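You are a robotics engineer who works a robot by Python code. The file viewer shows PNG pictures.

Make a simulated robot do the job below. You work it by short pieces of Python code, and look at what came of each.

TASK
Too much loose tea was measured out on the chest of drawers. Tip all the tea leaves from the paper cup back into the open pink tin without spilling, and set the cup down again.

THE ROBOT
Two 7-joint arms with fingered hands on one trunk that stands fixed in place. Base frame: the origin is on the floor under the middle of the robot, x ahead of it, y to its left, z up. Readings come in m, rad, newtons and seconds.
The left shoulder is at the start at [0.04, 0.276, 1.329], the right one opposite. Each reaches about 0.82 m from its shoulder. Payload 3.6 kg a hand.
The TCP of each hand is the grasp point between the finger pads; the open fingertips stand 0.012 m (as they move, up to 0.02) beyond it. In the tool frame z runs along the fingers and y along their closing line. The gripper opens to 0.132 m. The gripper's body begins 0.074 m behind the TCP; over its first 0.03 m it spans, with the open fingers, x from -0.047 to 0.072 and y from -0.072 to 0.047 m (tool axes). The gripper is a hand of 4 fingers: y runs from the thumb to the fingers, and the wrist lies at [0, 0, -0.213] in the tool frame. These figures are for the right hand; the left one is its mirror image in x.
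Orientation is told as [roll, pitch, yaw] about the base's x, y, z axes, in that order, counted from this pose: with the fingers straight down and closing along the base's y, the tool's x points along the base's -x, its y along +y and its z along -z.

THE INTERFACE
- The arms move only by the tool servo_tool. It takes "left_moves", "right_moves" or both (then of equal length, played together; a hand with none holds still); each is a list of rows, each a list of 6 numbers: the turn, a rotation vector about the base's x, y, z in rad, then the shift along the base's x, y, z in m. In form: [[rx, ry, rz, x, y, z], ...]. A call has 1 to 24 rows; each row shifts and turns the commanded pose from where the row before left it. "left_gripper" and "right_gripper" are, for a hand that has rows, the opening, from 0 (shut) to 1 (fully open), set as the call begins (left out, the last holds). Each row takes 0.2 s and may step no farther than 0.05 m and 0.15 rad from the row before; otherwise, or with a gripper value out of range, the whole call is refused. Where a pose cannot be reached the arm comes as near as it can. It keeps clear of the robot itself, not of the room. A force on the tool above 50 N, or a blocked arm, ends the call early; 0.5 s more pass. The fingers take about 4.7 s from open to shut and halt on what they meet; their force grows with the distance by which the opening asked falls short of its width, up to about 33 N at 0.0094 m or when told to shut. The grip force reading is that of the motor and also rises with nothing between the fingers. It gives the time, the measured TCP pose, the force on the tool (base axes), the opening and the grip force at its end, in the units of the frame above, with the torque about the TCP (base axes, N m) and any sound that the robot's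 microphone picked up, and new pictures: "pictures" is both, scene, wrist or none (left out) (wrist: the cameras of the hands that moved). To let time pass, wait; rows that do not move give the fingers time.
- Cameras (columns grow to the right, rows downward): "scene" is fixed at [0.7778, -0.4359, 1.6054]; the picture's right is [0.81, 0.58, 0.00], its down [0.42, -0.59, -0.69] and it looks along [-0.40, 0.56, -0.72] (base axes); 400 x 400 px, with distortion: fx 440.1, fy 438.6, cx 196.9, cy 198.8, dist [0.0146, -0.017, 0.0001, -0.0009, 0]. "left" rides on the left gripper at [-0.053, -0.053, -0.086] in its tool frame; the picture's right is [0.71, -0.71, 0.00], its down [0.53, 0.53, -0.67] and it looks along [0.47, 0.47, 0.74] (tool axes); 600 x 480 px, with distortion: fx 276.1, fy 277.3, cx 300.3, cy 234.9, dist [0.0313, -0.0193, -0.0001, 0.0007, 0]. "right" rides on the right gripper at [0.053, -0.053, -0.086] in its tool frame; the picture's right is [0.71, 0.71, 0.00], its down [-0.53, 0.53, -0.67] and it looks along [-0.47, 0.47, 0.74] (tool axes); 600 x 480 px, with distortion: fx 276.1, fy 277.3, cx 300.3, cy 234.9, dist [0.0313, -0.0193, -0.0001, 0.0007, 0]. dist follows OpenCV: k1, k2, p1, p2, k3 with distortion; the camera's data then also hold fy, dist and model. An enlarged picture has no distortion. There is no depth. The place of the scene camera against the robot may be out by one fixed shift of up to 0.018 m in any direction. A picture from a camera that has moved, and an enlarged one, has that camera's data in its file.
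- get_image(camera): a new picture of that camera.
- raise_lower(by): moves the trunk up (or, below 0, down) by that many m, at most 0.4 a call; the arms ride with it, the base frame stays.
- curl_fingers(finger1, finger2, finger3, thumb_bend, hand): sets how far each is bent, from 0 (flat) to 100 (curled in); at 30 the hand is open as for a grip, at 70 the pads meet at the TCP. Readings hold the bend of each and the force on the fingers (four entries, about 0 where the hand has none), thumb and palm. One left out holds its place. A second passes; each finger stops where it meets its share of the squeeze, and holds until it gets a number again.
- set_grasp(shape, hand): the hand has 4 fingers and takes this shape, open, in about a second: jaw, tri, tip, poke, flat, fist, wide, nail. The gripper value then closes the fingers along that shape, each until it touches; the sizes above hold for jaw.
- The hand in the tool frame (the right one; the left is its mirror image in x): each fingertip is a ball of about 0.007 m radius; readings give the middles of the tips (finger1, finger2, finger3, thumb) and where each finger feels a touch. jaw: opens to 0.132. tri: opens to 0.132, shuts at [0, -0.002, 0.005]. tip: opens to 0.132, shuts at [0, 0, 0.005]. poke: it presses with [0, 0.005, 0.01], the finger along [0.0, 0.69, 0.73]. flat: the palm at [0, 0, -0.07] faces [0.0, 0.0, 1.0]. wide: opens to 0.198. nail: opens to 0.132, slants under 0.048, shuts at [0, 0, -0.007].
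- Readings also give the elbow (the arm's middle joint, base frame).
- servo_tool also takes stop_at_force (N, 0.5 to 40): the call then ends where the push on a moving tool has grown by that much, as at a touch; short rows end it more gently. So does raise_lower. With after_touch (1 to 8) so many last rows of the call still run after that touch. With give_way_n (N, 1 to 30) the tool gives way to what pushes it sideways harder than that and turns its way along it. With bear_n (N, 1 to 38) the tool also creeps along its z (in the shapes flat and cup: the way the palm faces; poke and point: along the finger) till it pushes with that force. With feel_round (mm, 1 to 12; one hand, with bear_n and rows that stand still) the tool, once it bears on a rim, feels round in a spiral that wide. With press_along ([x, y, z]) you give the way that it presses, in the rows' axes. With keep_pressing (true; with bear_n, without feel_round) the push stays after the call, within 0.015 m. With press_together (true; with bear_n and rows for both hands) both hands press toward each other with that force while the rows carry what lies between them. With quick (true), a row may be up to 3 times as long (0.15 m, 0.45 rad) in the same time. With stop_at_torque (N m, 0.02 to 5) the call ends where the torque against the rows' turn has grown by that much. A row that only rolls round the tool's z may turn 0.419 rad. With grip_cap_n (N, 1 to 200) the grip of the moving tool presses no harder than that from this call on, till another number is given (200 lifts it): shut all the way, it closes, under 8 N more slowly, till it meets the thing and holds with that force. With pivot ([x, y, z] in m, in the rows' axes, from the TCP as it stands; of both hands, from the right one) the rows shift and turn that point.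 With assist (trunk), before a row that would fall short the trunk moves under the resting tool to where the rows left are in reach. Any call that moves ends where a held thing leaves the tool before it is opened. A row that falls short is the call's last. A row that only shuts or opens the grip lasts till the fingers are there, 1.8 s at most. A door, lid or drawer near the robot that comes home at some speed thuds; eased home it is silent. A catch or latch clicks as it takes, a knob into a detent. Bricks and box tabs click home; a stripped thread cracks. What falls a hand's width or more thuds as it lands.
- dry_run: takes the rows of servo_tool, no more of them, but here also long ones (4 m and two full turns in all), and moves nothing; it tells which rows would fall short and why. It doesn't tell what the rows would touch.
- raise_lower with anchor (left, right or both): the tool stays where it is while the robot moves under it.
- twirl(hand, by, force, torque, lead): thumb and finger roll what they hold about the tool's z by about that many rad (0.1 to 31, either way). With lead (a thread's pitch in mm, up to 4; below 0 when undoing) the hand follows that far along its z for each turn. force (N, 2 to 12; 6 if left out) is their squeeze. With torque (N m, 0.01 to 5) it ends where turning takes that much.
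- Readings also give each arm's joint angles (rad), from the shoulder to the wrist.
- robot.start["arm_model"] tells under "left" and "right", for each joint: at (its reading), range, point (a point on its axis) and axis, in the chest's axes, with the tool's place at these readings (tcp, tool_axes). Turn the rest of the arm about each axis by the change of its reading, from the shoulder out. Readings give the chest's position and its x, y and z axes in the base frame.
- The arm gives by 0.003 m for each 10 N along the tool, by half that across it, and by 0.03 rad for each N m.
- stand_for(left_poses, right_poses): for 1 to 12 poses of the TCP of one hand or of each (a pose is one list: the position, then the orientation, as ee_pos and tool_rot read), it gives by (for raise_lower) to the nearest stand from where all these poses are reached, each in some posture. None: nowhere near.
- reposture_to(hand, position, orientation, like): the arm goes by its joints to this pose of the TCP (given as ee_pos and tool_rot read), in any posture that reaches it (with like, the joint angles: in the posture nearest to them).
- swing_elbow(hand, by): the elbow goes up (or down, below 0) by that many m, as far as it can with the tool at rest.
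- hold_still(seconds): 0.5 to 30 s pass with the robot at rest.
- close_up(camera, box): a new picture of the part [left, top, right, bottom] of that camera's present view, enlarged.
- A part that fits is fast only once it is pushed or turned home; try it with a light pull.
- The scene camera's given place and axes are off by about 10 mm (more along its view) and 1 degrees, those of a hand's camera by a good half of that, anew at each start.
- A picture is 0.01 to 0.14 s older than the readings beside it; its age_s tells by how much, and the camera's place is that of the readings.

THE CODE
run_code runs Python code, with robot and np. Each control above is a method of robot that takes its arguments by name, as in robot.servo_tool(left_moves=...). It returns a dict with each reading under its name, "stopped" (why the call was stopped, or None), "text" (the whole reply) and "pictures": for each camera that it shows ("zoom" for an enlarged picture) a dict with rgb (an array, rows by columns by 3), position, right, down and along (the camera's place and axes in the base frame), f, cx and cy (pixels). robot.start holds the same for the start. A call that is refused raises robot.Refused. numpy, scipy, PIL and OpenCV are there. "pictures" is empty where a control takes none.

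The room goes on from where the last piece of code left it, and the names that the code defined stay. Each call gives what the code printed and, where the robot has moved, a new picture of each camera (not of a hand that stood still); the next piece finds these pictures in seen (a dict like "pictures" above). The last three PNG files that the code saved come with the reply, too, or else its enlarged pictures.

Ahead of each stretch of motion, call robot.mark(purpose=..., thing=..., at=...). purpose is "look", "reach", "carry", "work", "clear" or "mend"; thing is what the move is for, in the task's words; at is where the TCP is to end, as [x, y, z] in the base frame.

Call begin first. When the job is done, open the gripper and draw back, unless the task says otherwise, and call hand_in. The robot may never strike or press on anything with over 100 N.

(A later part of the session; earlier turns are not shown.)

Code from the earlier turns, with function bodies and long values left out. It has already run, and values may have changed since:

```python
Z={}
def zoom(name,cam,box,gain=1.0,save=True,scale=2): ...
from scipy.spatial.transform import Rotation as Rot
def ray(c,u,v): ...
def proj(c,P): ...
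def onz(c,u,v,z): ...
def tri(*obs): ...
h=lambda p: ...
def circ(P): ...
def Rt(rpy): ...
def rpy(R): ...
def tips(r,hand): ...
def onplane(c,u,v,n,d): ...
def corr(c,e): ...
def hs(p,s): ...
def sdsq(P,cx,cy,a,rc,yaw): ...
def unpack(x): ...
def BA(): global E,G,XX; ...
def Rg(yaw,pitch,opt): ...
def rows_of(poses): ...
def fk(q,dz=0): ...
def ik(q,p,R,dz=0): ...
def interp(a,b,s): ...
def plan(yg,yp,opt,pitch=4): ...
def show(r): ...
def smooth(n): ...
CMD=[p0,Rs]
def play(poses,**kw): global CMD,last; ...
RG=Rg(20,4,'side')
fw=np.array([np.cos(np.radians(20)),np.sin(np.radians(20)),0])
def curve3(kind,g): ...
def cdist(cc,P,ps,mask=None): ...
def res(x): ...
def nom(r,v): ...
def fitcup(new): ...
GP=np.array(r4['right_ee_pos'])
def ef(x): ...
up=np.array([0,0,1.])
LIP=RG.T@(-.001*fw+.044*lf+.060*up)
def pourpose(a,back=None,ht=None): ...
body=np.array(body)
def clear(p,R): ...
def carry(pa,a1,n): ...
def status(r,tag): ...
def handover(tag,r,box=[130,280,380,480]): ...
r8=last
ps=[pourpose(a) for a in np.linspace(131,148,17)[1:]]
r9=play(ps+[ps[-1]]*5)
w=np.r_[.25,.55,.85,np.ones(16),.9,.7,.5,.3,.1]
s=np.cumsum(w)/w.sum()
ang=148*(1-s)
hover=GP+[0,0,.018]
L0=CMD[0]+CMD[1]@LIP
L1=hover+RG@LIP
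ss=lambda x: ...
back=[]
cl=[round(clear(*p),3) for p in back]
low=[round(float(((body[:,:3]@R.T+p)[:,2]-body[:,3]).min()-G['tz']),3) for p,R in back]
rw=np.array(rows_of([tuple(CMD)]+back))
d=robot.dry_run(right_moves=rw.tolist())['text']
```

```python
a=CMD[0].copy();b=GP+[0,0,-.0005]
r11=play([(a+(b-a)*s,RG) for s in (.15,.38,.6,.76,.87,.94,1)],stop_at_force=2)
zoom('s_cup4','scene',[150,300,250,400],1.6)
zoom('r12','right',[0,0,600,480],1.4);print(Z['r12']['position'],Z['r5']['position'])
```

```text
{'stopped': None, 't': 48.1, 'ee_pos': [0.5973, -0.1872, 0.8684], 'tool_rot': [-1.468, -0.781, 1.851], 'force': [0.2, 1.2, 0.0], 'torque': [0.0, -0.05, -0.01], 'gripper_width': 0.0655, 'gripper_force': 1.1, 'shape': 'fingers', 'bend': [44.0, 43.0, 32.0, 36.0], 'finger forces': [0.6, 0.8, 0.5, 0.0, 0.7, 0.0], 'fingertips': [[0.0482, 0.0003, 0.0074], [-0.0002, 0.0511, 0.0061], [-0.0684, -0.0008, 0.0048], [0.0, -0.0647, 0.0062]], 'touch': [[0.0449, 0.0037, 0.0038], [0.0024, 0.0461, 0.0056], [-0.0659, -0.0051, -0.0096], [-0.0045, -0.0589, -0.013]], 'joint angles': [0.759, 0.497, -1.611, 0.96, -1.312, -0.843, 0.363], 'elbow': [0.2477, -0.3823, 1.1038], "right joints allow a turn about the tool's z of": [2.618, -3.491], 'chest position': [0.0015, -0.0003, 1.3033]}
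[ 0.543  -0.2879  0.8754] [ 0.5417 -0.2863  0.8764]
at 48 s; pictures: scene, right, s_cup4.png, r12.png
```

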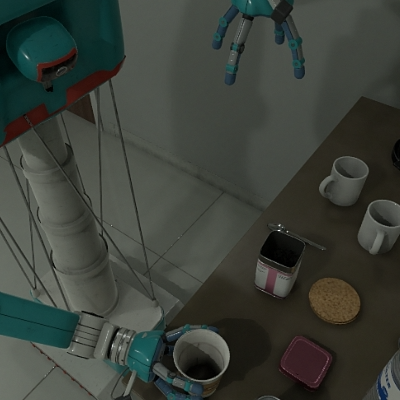

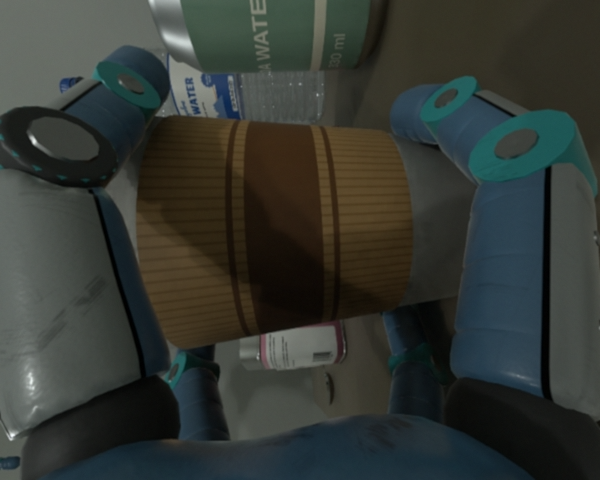

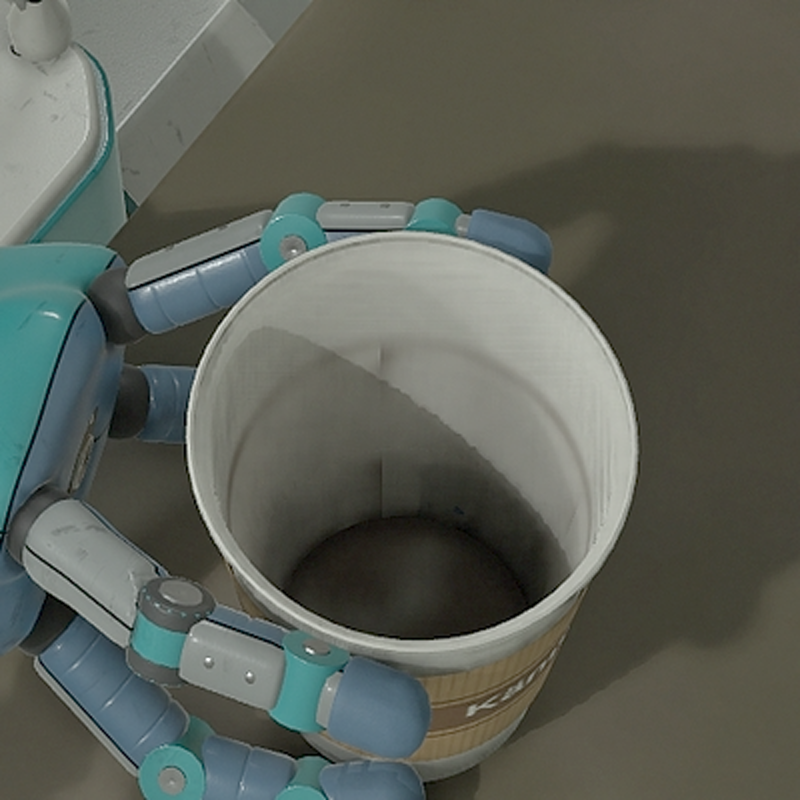

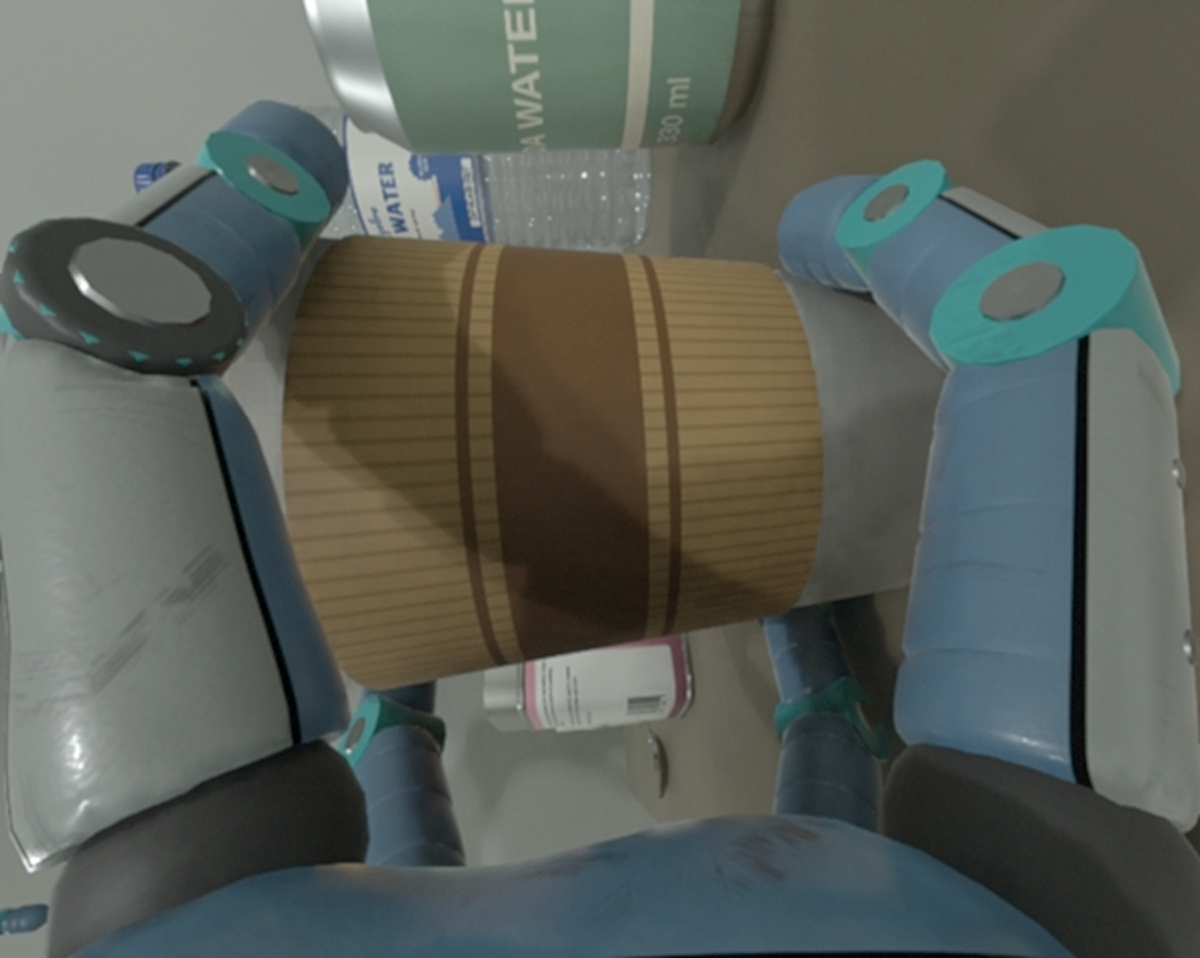

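```python
end=GP-fw*.16+[0,0,.13]
robot.mark(purpose='clear',thing='paper cup',at=[float(v) for v in end])
r=robot.curl_fingers(finger1=39,finger2=39,finger3=18,thumb_bend=18,hand='right');show(r)
print(tips(r,'right').round(4))
zoom('s_cup5','scene',[150,300,250,400],1.6)
zoom('r13','right',[0,0,600,480],1.4);
```

```text
{'stopped': None, 't': 49.4, 'ee_pos': [0.5975, -0.1875, 0.8688], 'tool_rot': [-1.468, -0.78, 1.851], 'force': [0.4, -0.5, 1.8], 'mean force': [-0.11, 0.17, 0.43], 'torque': [0.02, 0.04, -0.01], 'gripper_width': 0.0798, 'gripper_force': 0.5, 'shape': 'fingers', 'bend': [40.0, 40.0, 25.0, 32.0], 'finger forces': [0.0, 1.1, 0.0, 0.0, 0.1, 0.0], 'fingertips': [[0.056, -0.0011, 0.0075], [-0.0006, 0.0562, 0.0073], [-0.0791, 0.0, 0.0022], [0.0, -0.076, 0.0037]], 'touch': [None, [0.0047, 0.0661, -0.0098], None, None], 'joint angles': [0.761, 0.499, -1.611, 0.962, -1.311, -0.841, 0.363], 'elbow': [0.2477, -0.3823, 1.1038], 'chest position': [0.0015, -0.0003, 1.3033]}
[[ 0.6159 -0.2239  0.8296]
 [ 0.5878 -0.1484  0.8289]
 [ 0.584  -0.1327  0.9243]
 [ 0.6232 -0.2352  0.9223]]
at 49 s; pictures: scene, right, s_cup5.png, r13.png
```

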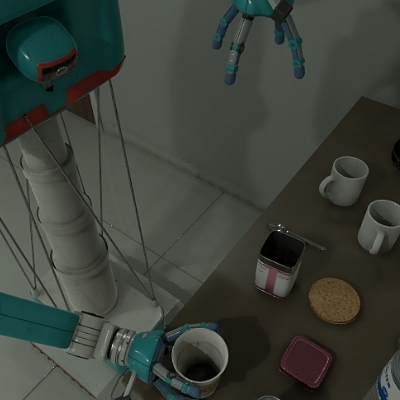

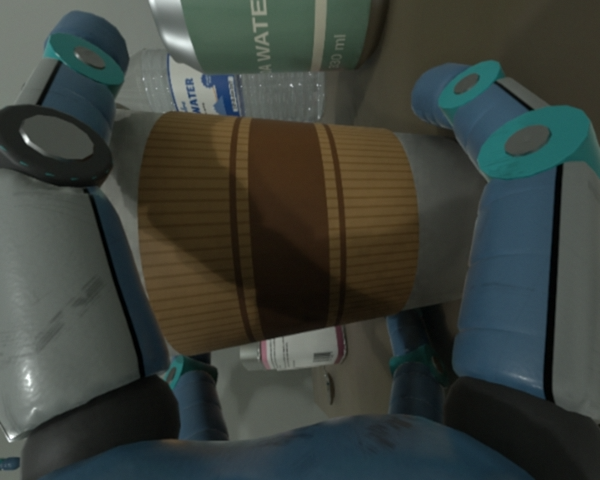

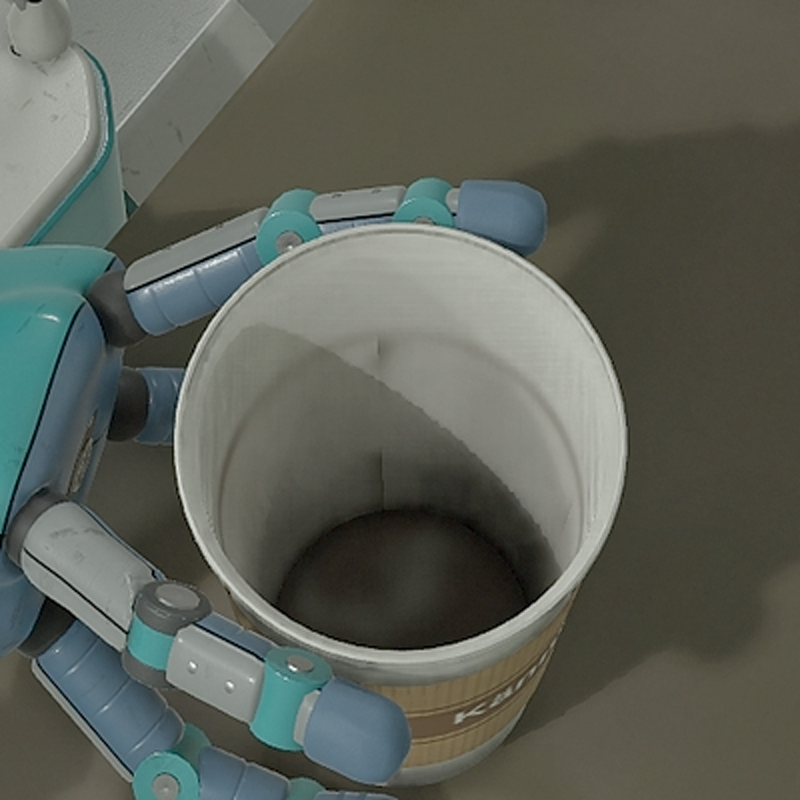

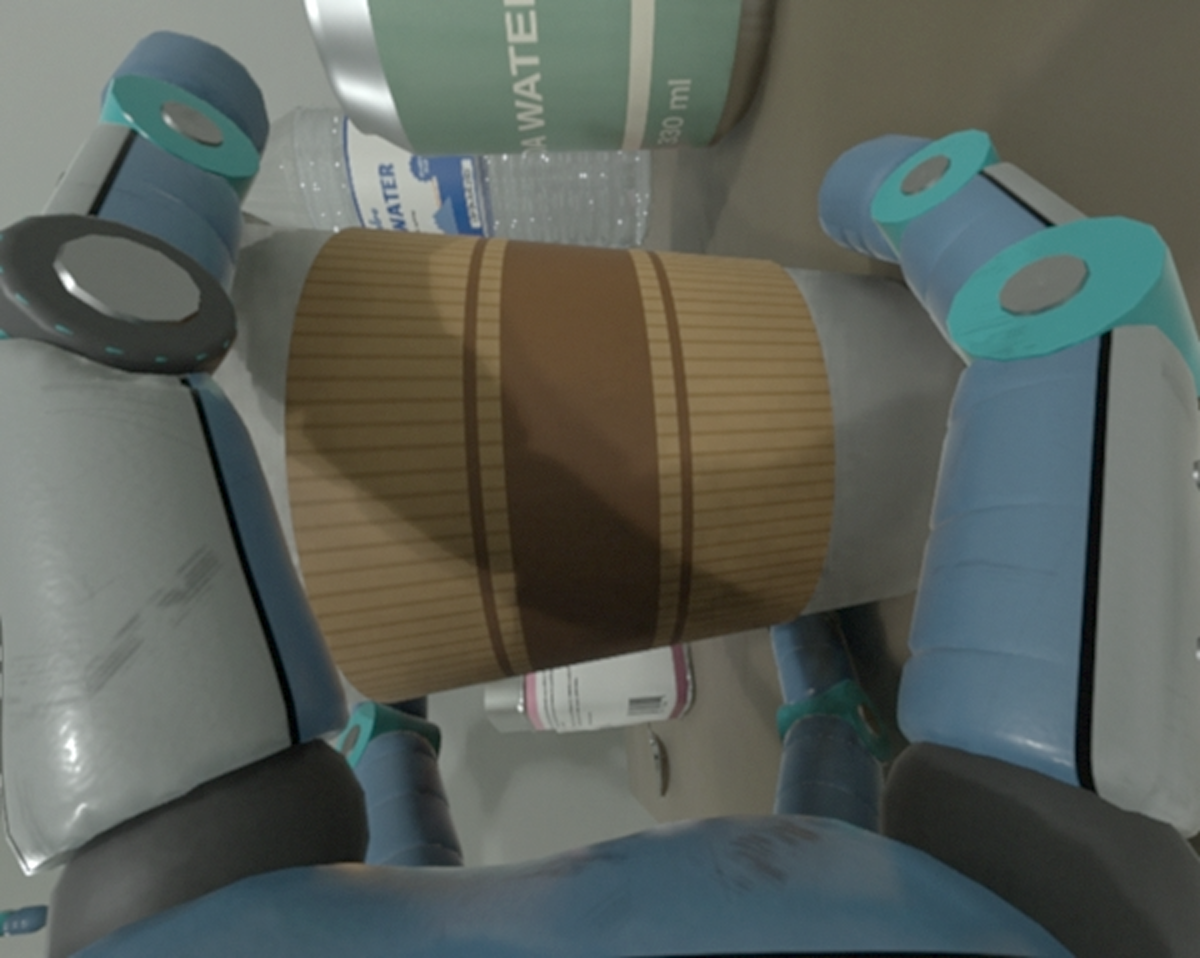

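```python
a=CMD[0].copy()
ds=[.0005,.002,.006,.012,.021,.033,.048,.064,.078,.088];zs=[.0012,.0022,.0028,.003,.0035,.005,.009,.016,.025,.033]
play([(a-fw*d+up*z,RG) for d,z in zip(ds,zs)])
if not last['stopped']:
    a=CMD[0].copy();b=np.array([.43,-.19,1.07])
    robot.mark(purpose='clear',thing='paper cup',at=[float(v) for v in b])
    play([(a+(b-a)*s,RG) for s in smooth(11)[1:]],right_gripper=1.0)
zoom('s_fin','scene',[140,170,370,400],1.7)
zoom('s_cup6','scene',[160,320,240,400],2.2)
u=proj(corr(robot.get_image(camera='right')['pictures']['right'],E['r']),[.59,.12,.85])[0];print(u)
zoom('r_fin','right',[int(u[0]-75),int(u[1]-60),int(u[0]+75),int(u[1]+60)],1.6);
```

```text
{'stopped': None, 't': 52.0, 'ee_pos': [0.5159, -0.216, 0.9029], 'tool_rot': [-1.468, -0.78, 1.849], 'force': [0.8, 0.3, -0.1], 'torque': [-0.01, -0.01, -0.02], 'gripper_width': 0.0872, 'gripper_force': 0.0, 'shape': 'fingers', 'bend': [39.0, 39.0, 18.0, 29.0], 'finger forces': [0.0, 0.1, 0.0, 0.0, 0.0, 0.0], 'fingertips': [[0.058, -0.0005, 0.0046], [0.001, 0.0571, 0.0058], [-0.0846, -0.0005, -0.002], [-0.0003, -0.0843, -0.0009]], 'joint angles': [0.67, 0.785, -1.606, 1.485, -1.222, -0.969, 0.089], 'elbow': [0.2137, -0.4639, 1.1278], "right joints allow a turn about the tool's z of": [2.967, -3.491], 'chest position': [0.0016, -0.0003, 1.3036]}
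{'stopped': None, 't': 54.5, 'ee_pos': [0.429, -0.1904, 1.0696], 'tool_rot': [-1.474, -0.783, 1.855], 'force': [1.0, -0.3, -0.8], 'torque': [-0.01, 0.02, 0.01], 'gripper_width': 0.1963, 'gripper_force': 0.0, 'shape': 'wide', 'bend': [0.0, 0.0, 0.0, 3.0], 'finger forces': [0.0, 0.0, 0.0, 0.1, 0.0, 0.0], 'fingertips': [[0.1037, -0.0002, -0.0178], [-0.0004, 0.1044, -0.0184], [-0.1024, -0.0001, -0.0146], [0.0003, -0.1039, -0.0174]], 'joint angles': [0.735, 1.093, -1.559, 2.3, -0.885, -1.169, -0.445], 'elbow': [0.1934, -0.5264, 1.2022], "right joints allow a turn about the tool's z of": [6.109, -3.142], 'chest position': [0.0018, 0.0004, 1.3049]}
[420.98630092 225.52814604]
at 55 s; pictures: scene, right, s_fin.png, s_cup6.png, r_fin.png
```

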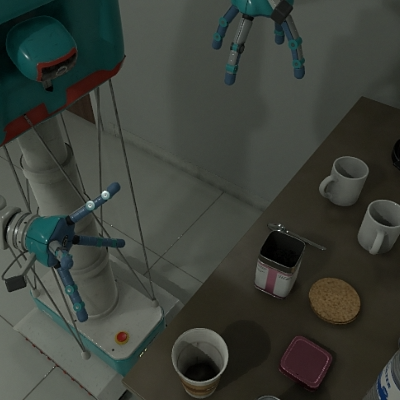

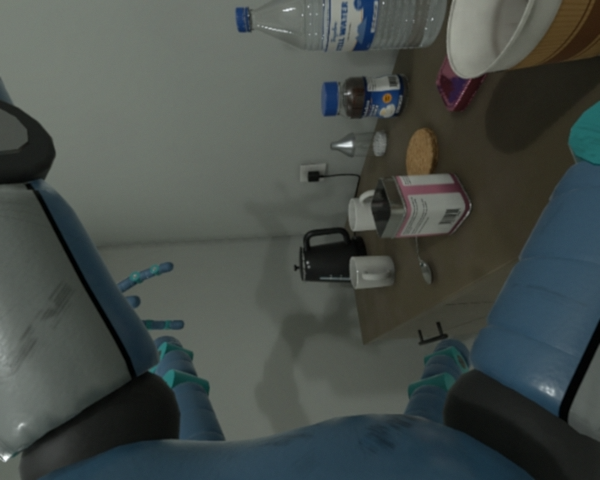

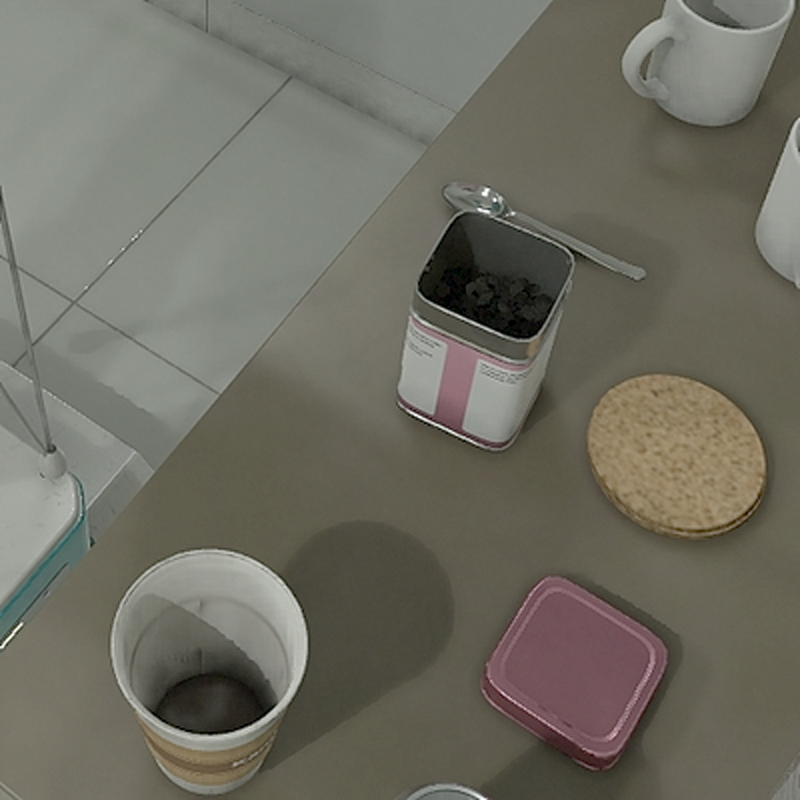

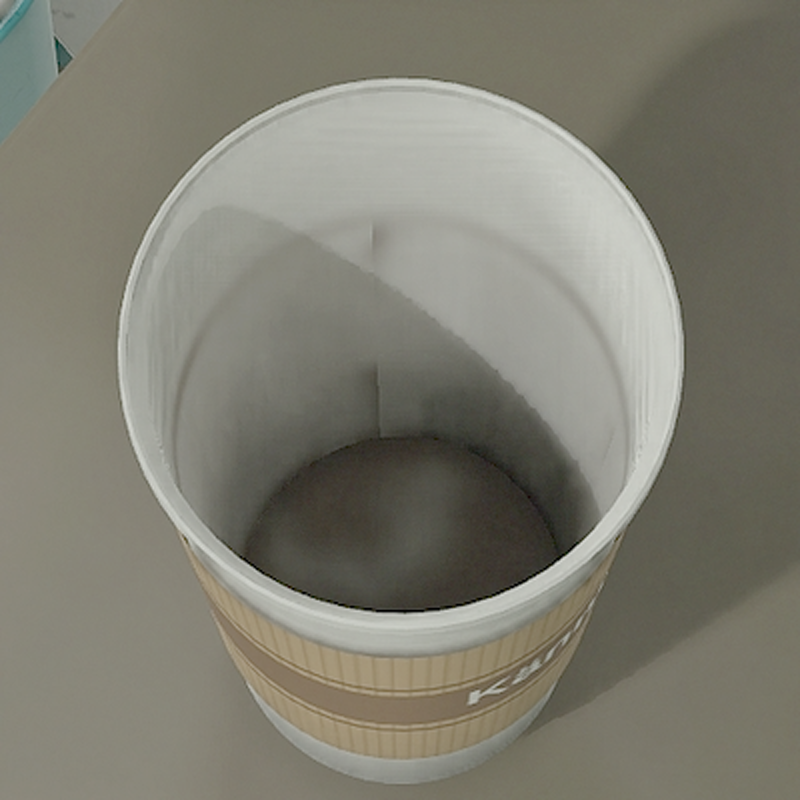

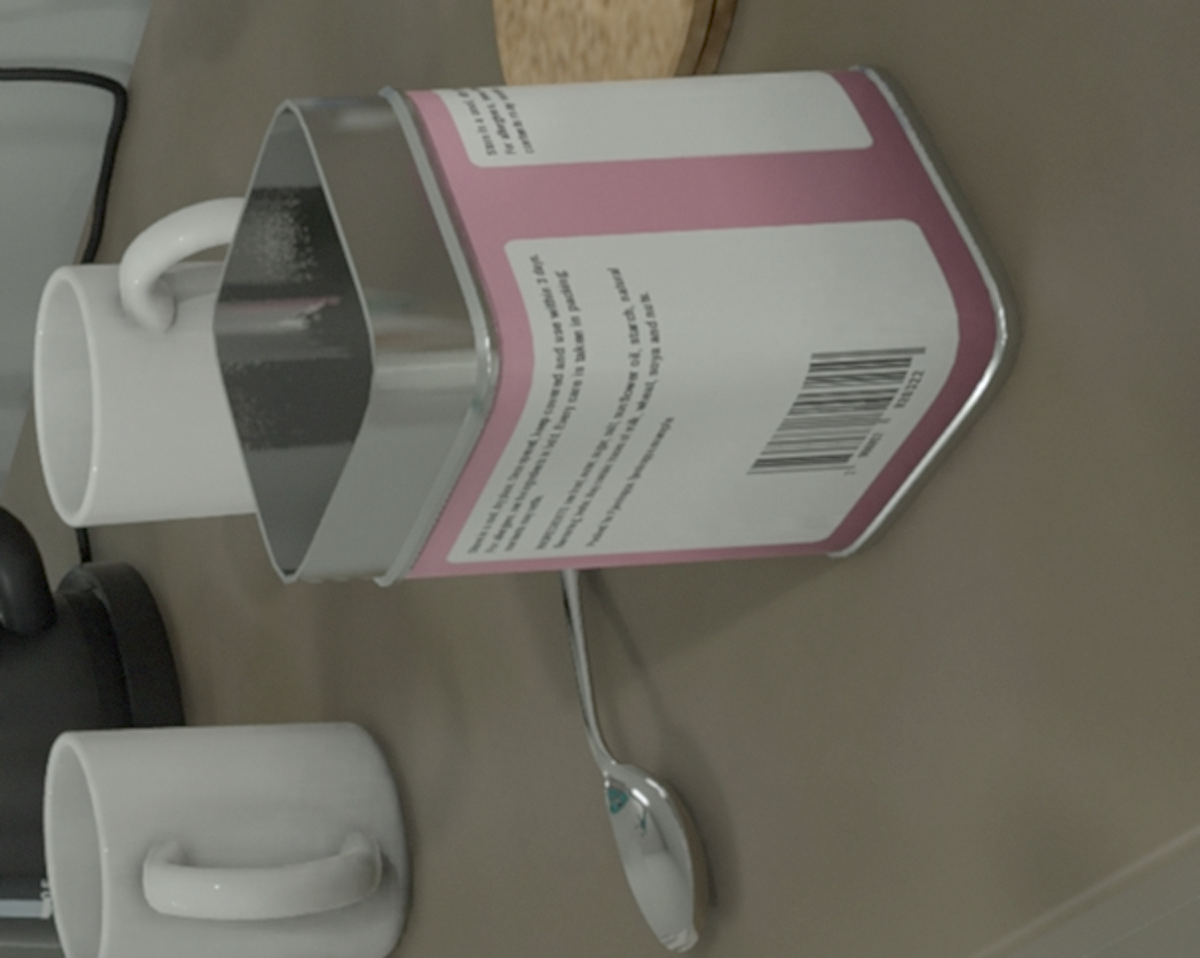

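Request:
hand_in()

```text
Handed in.
```

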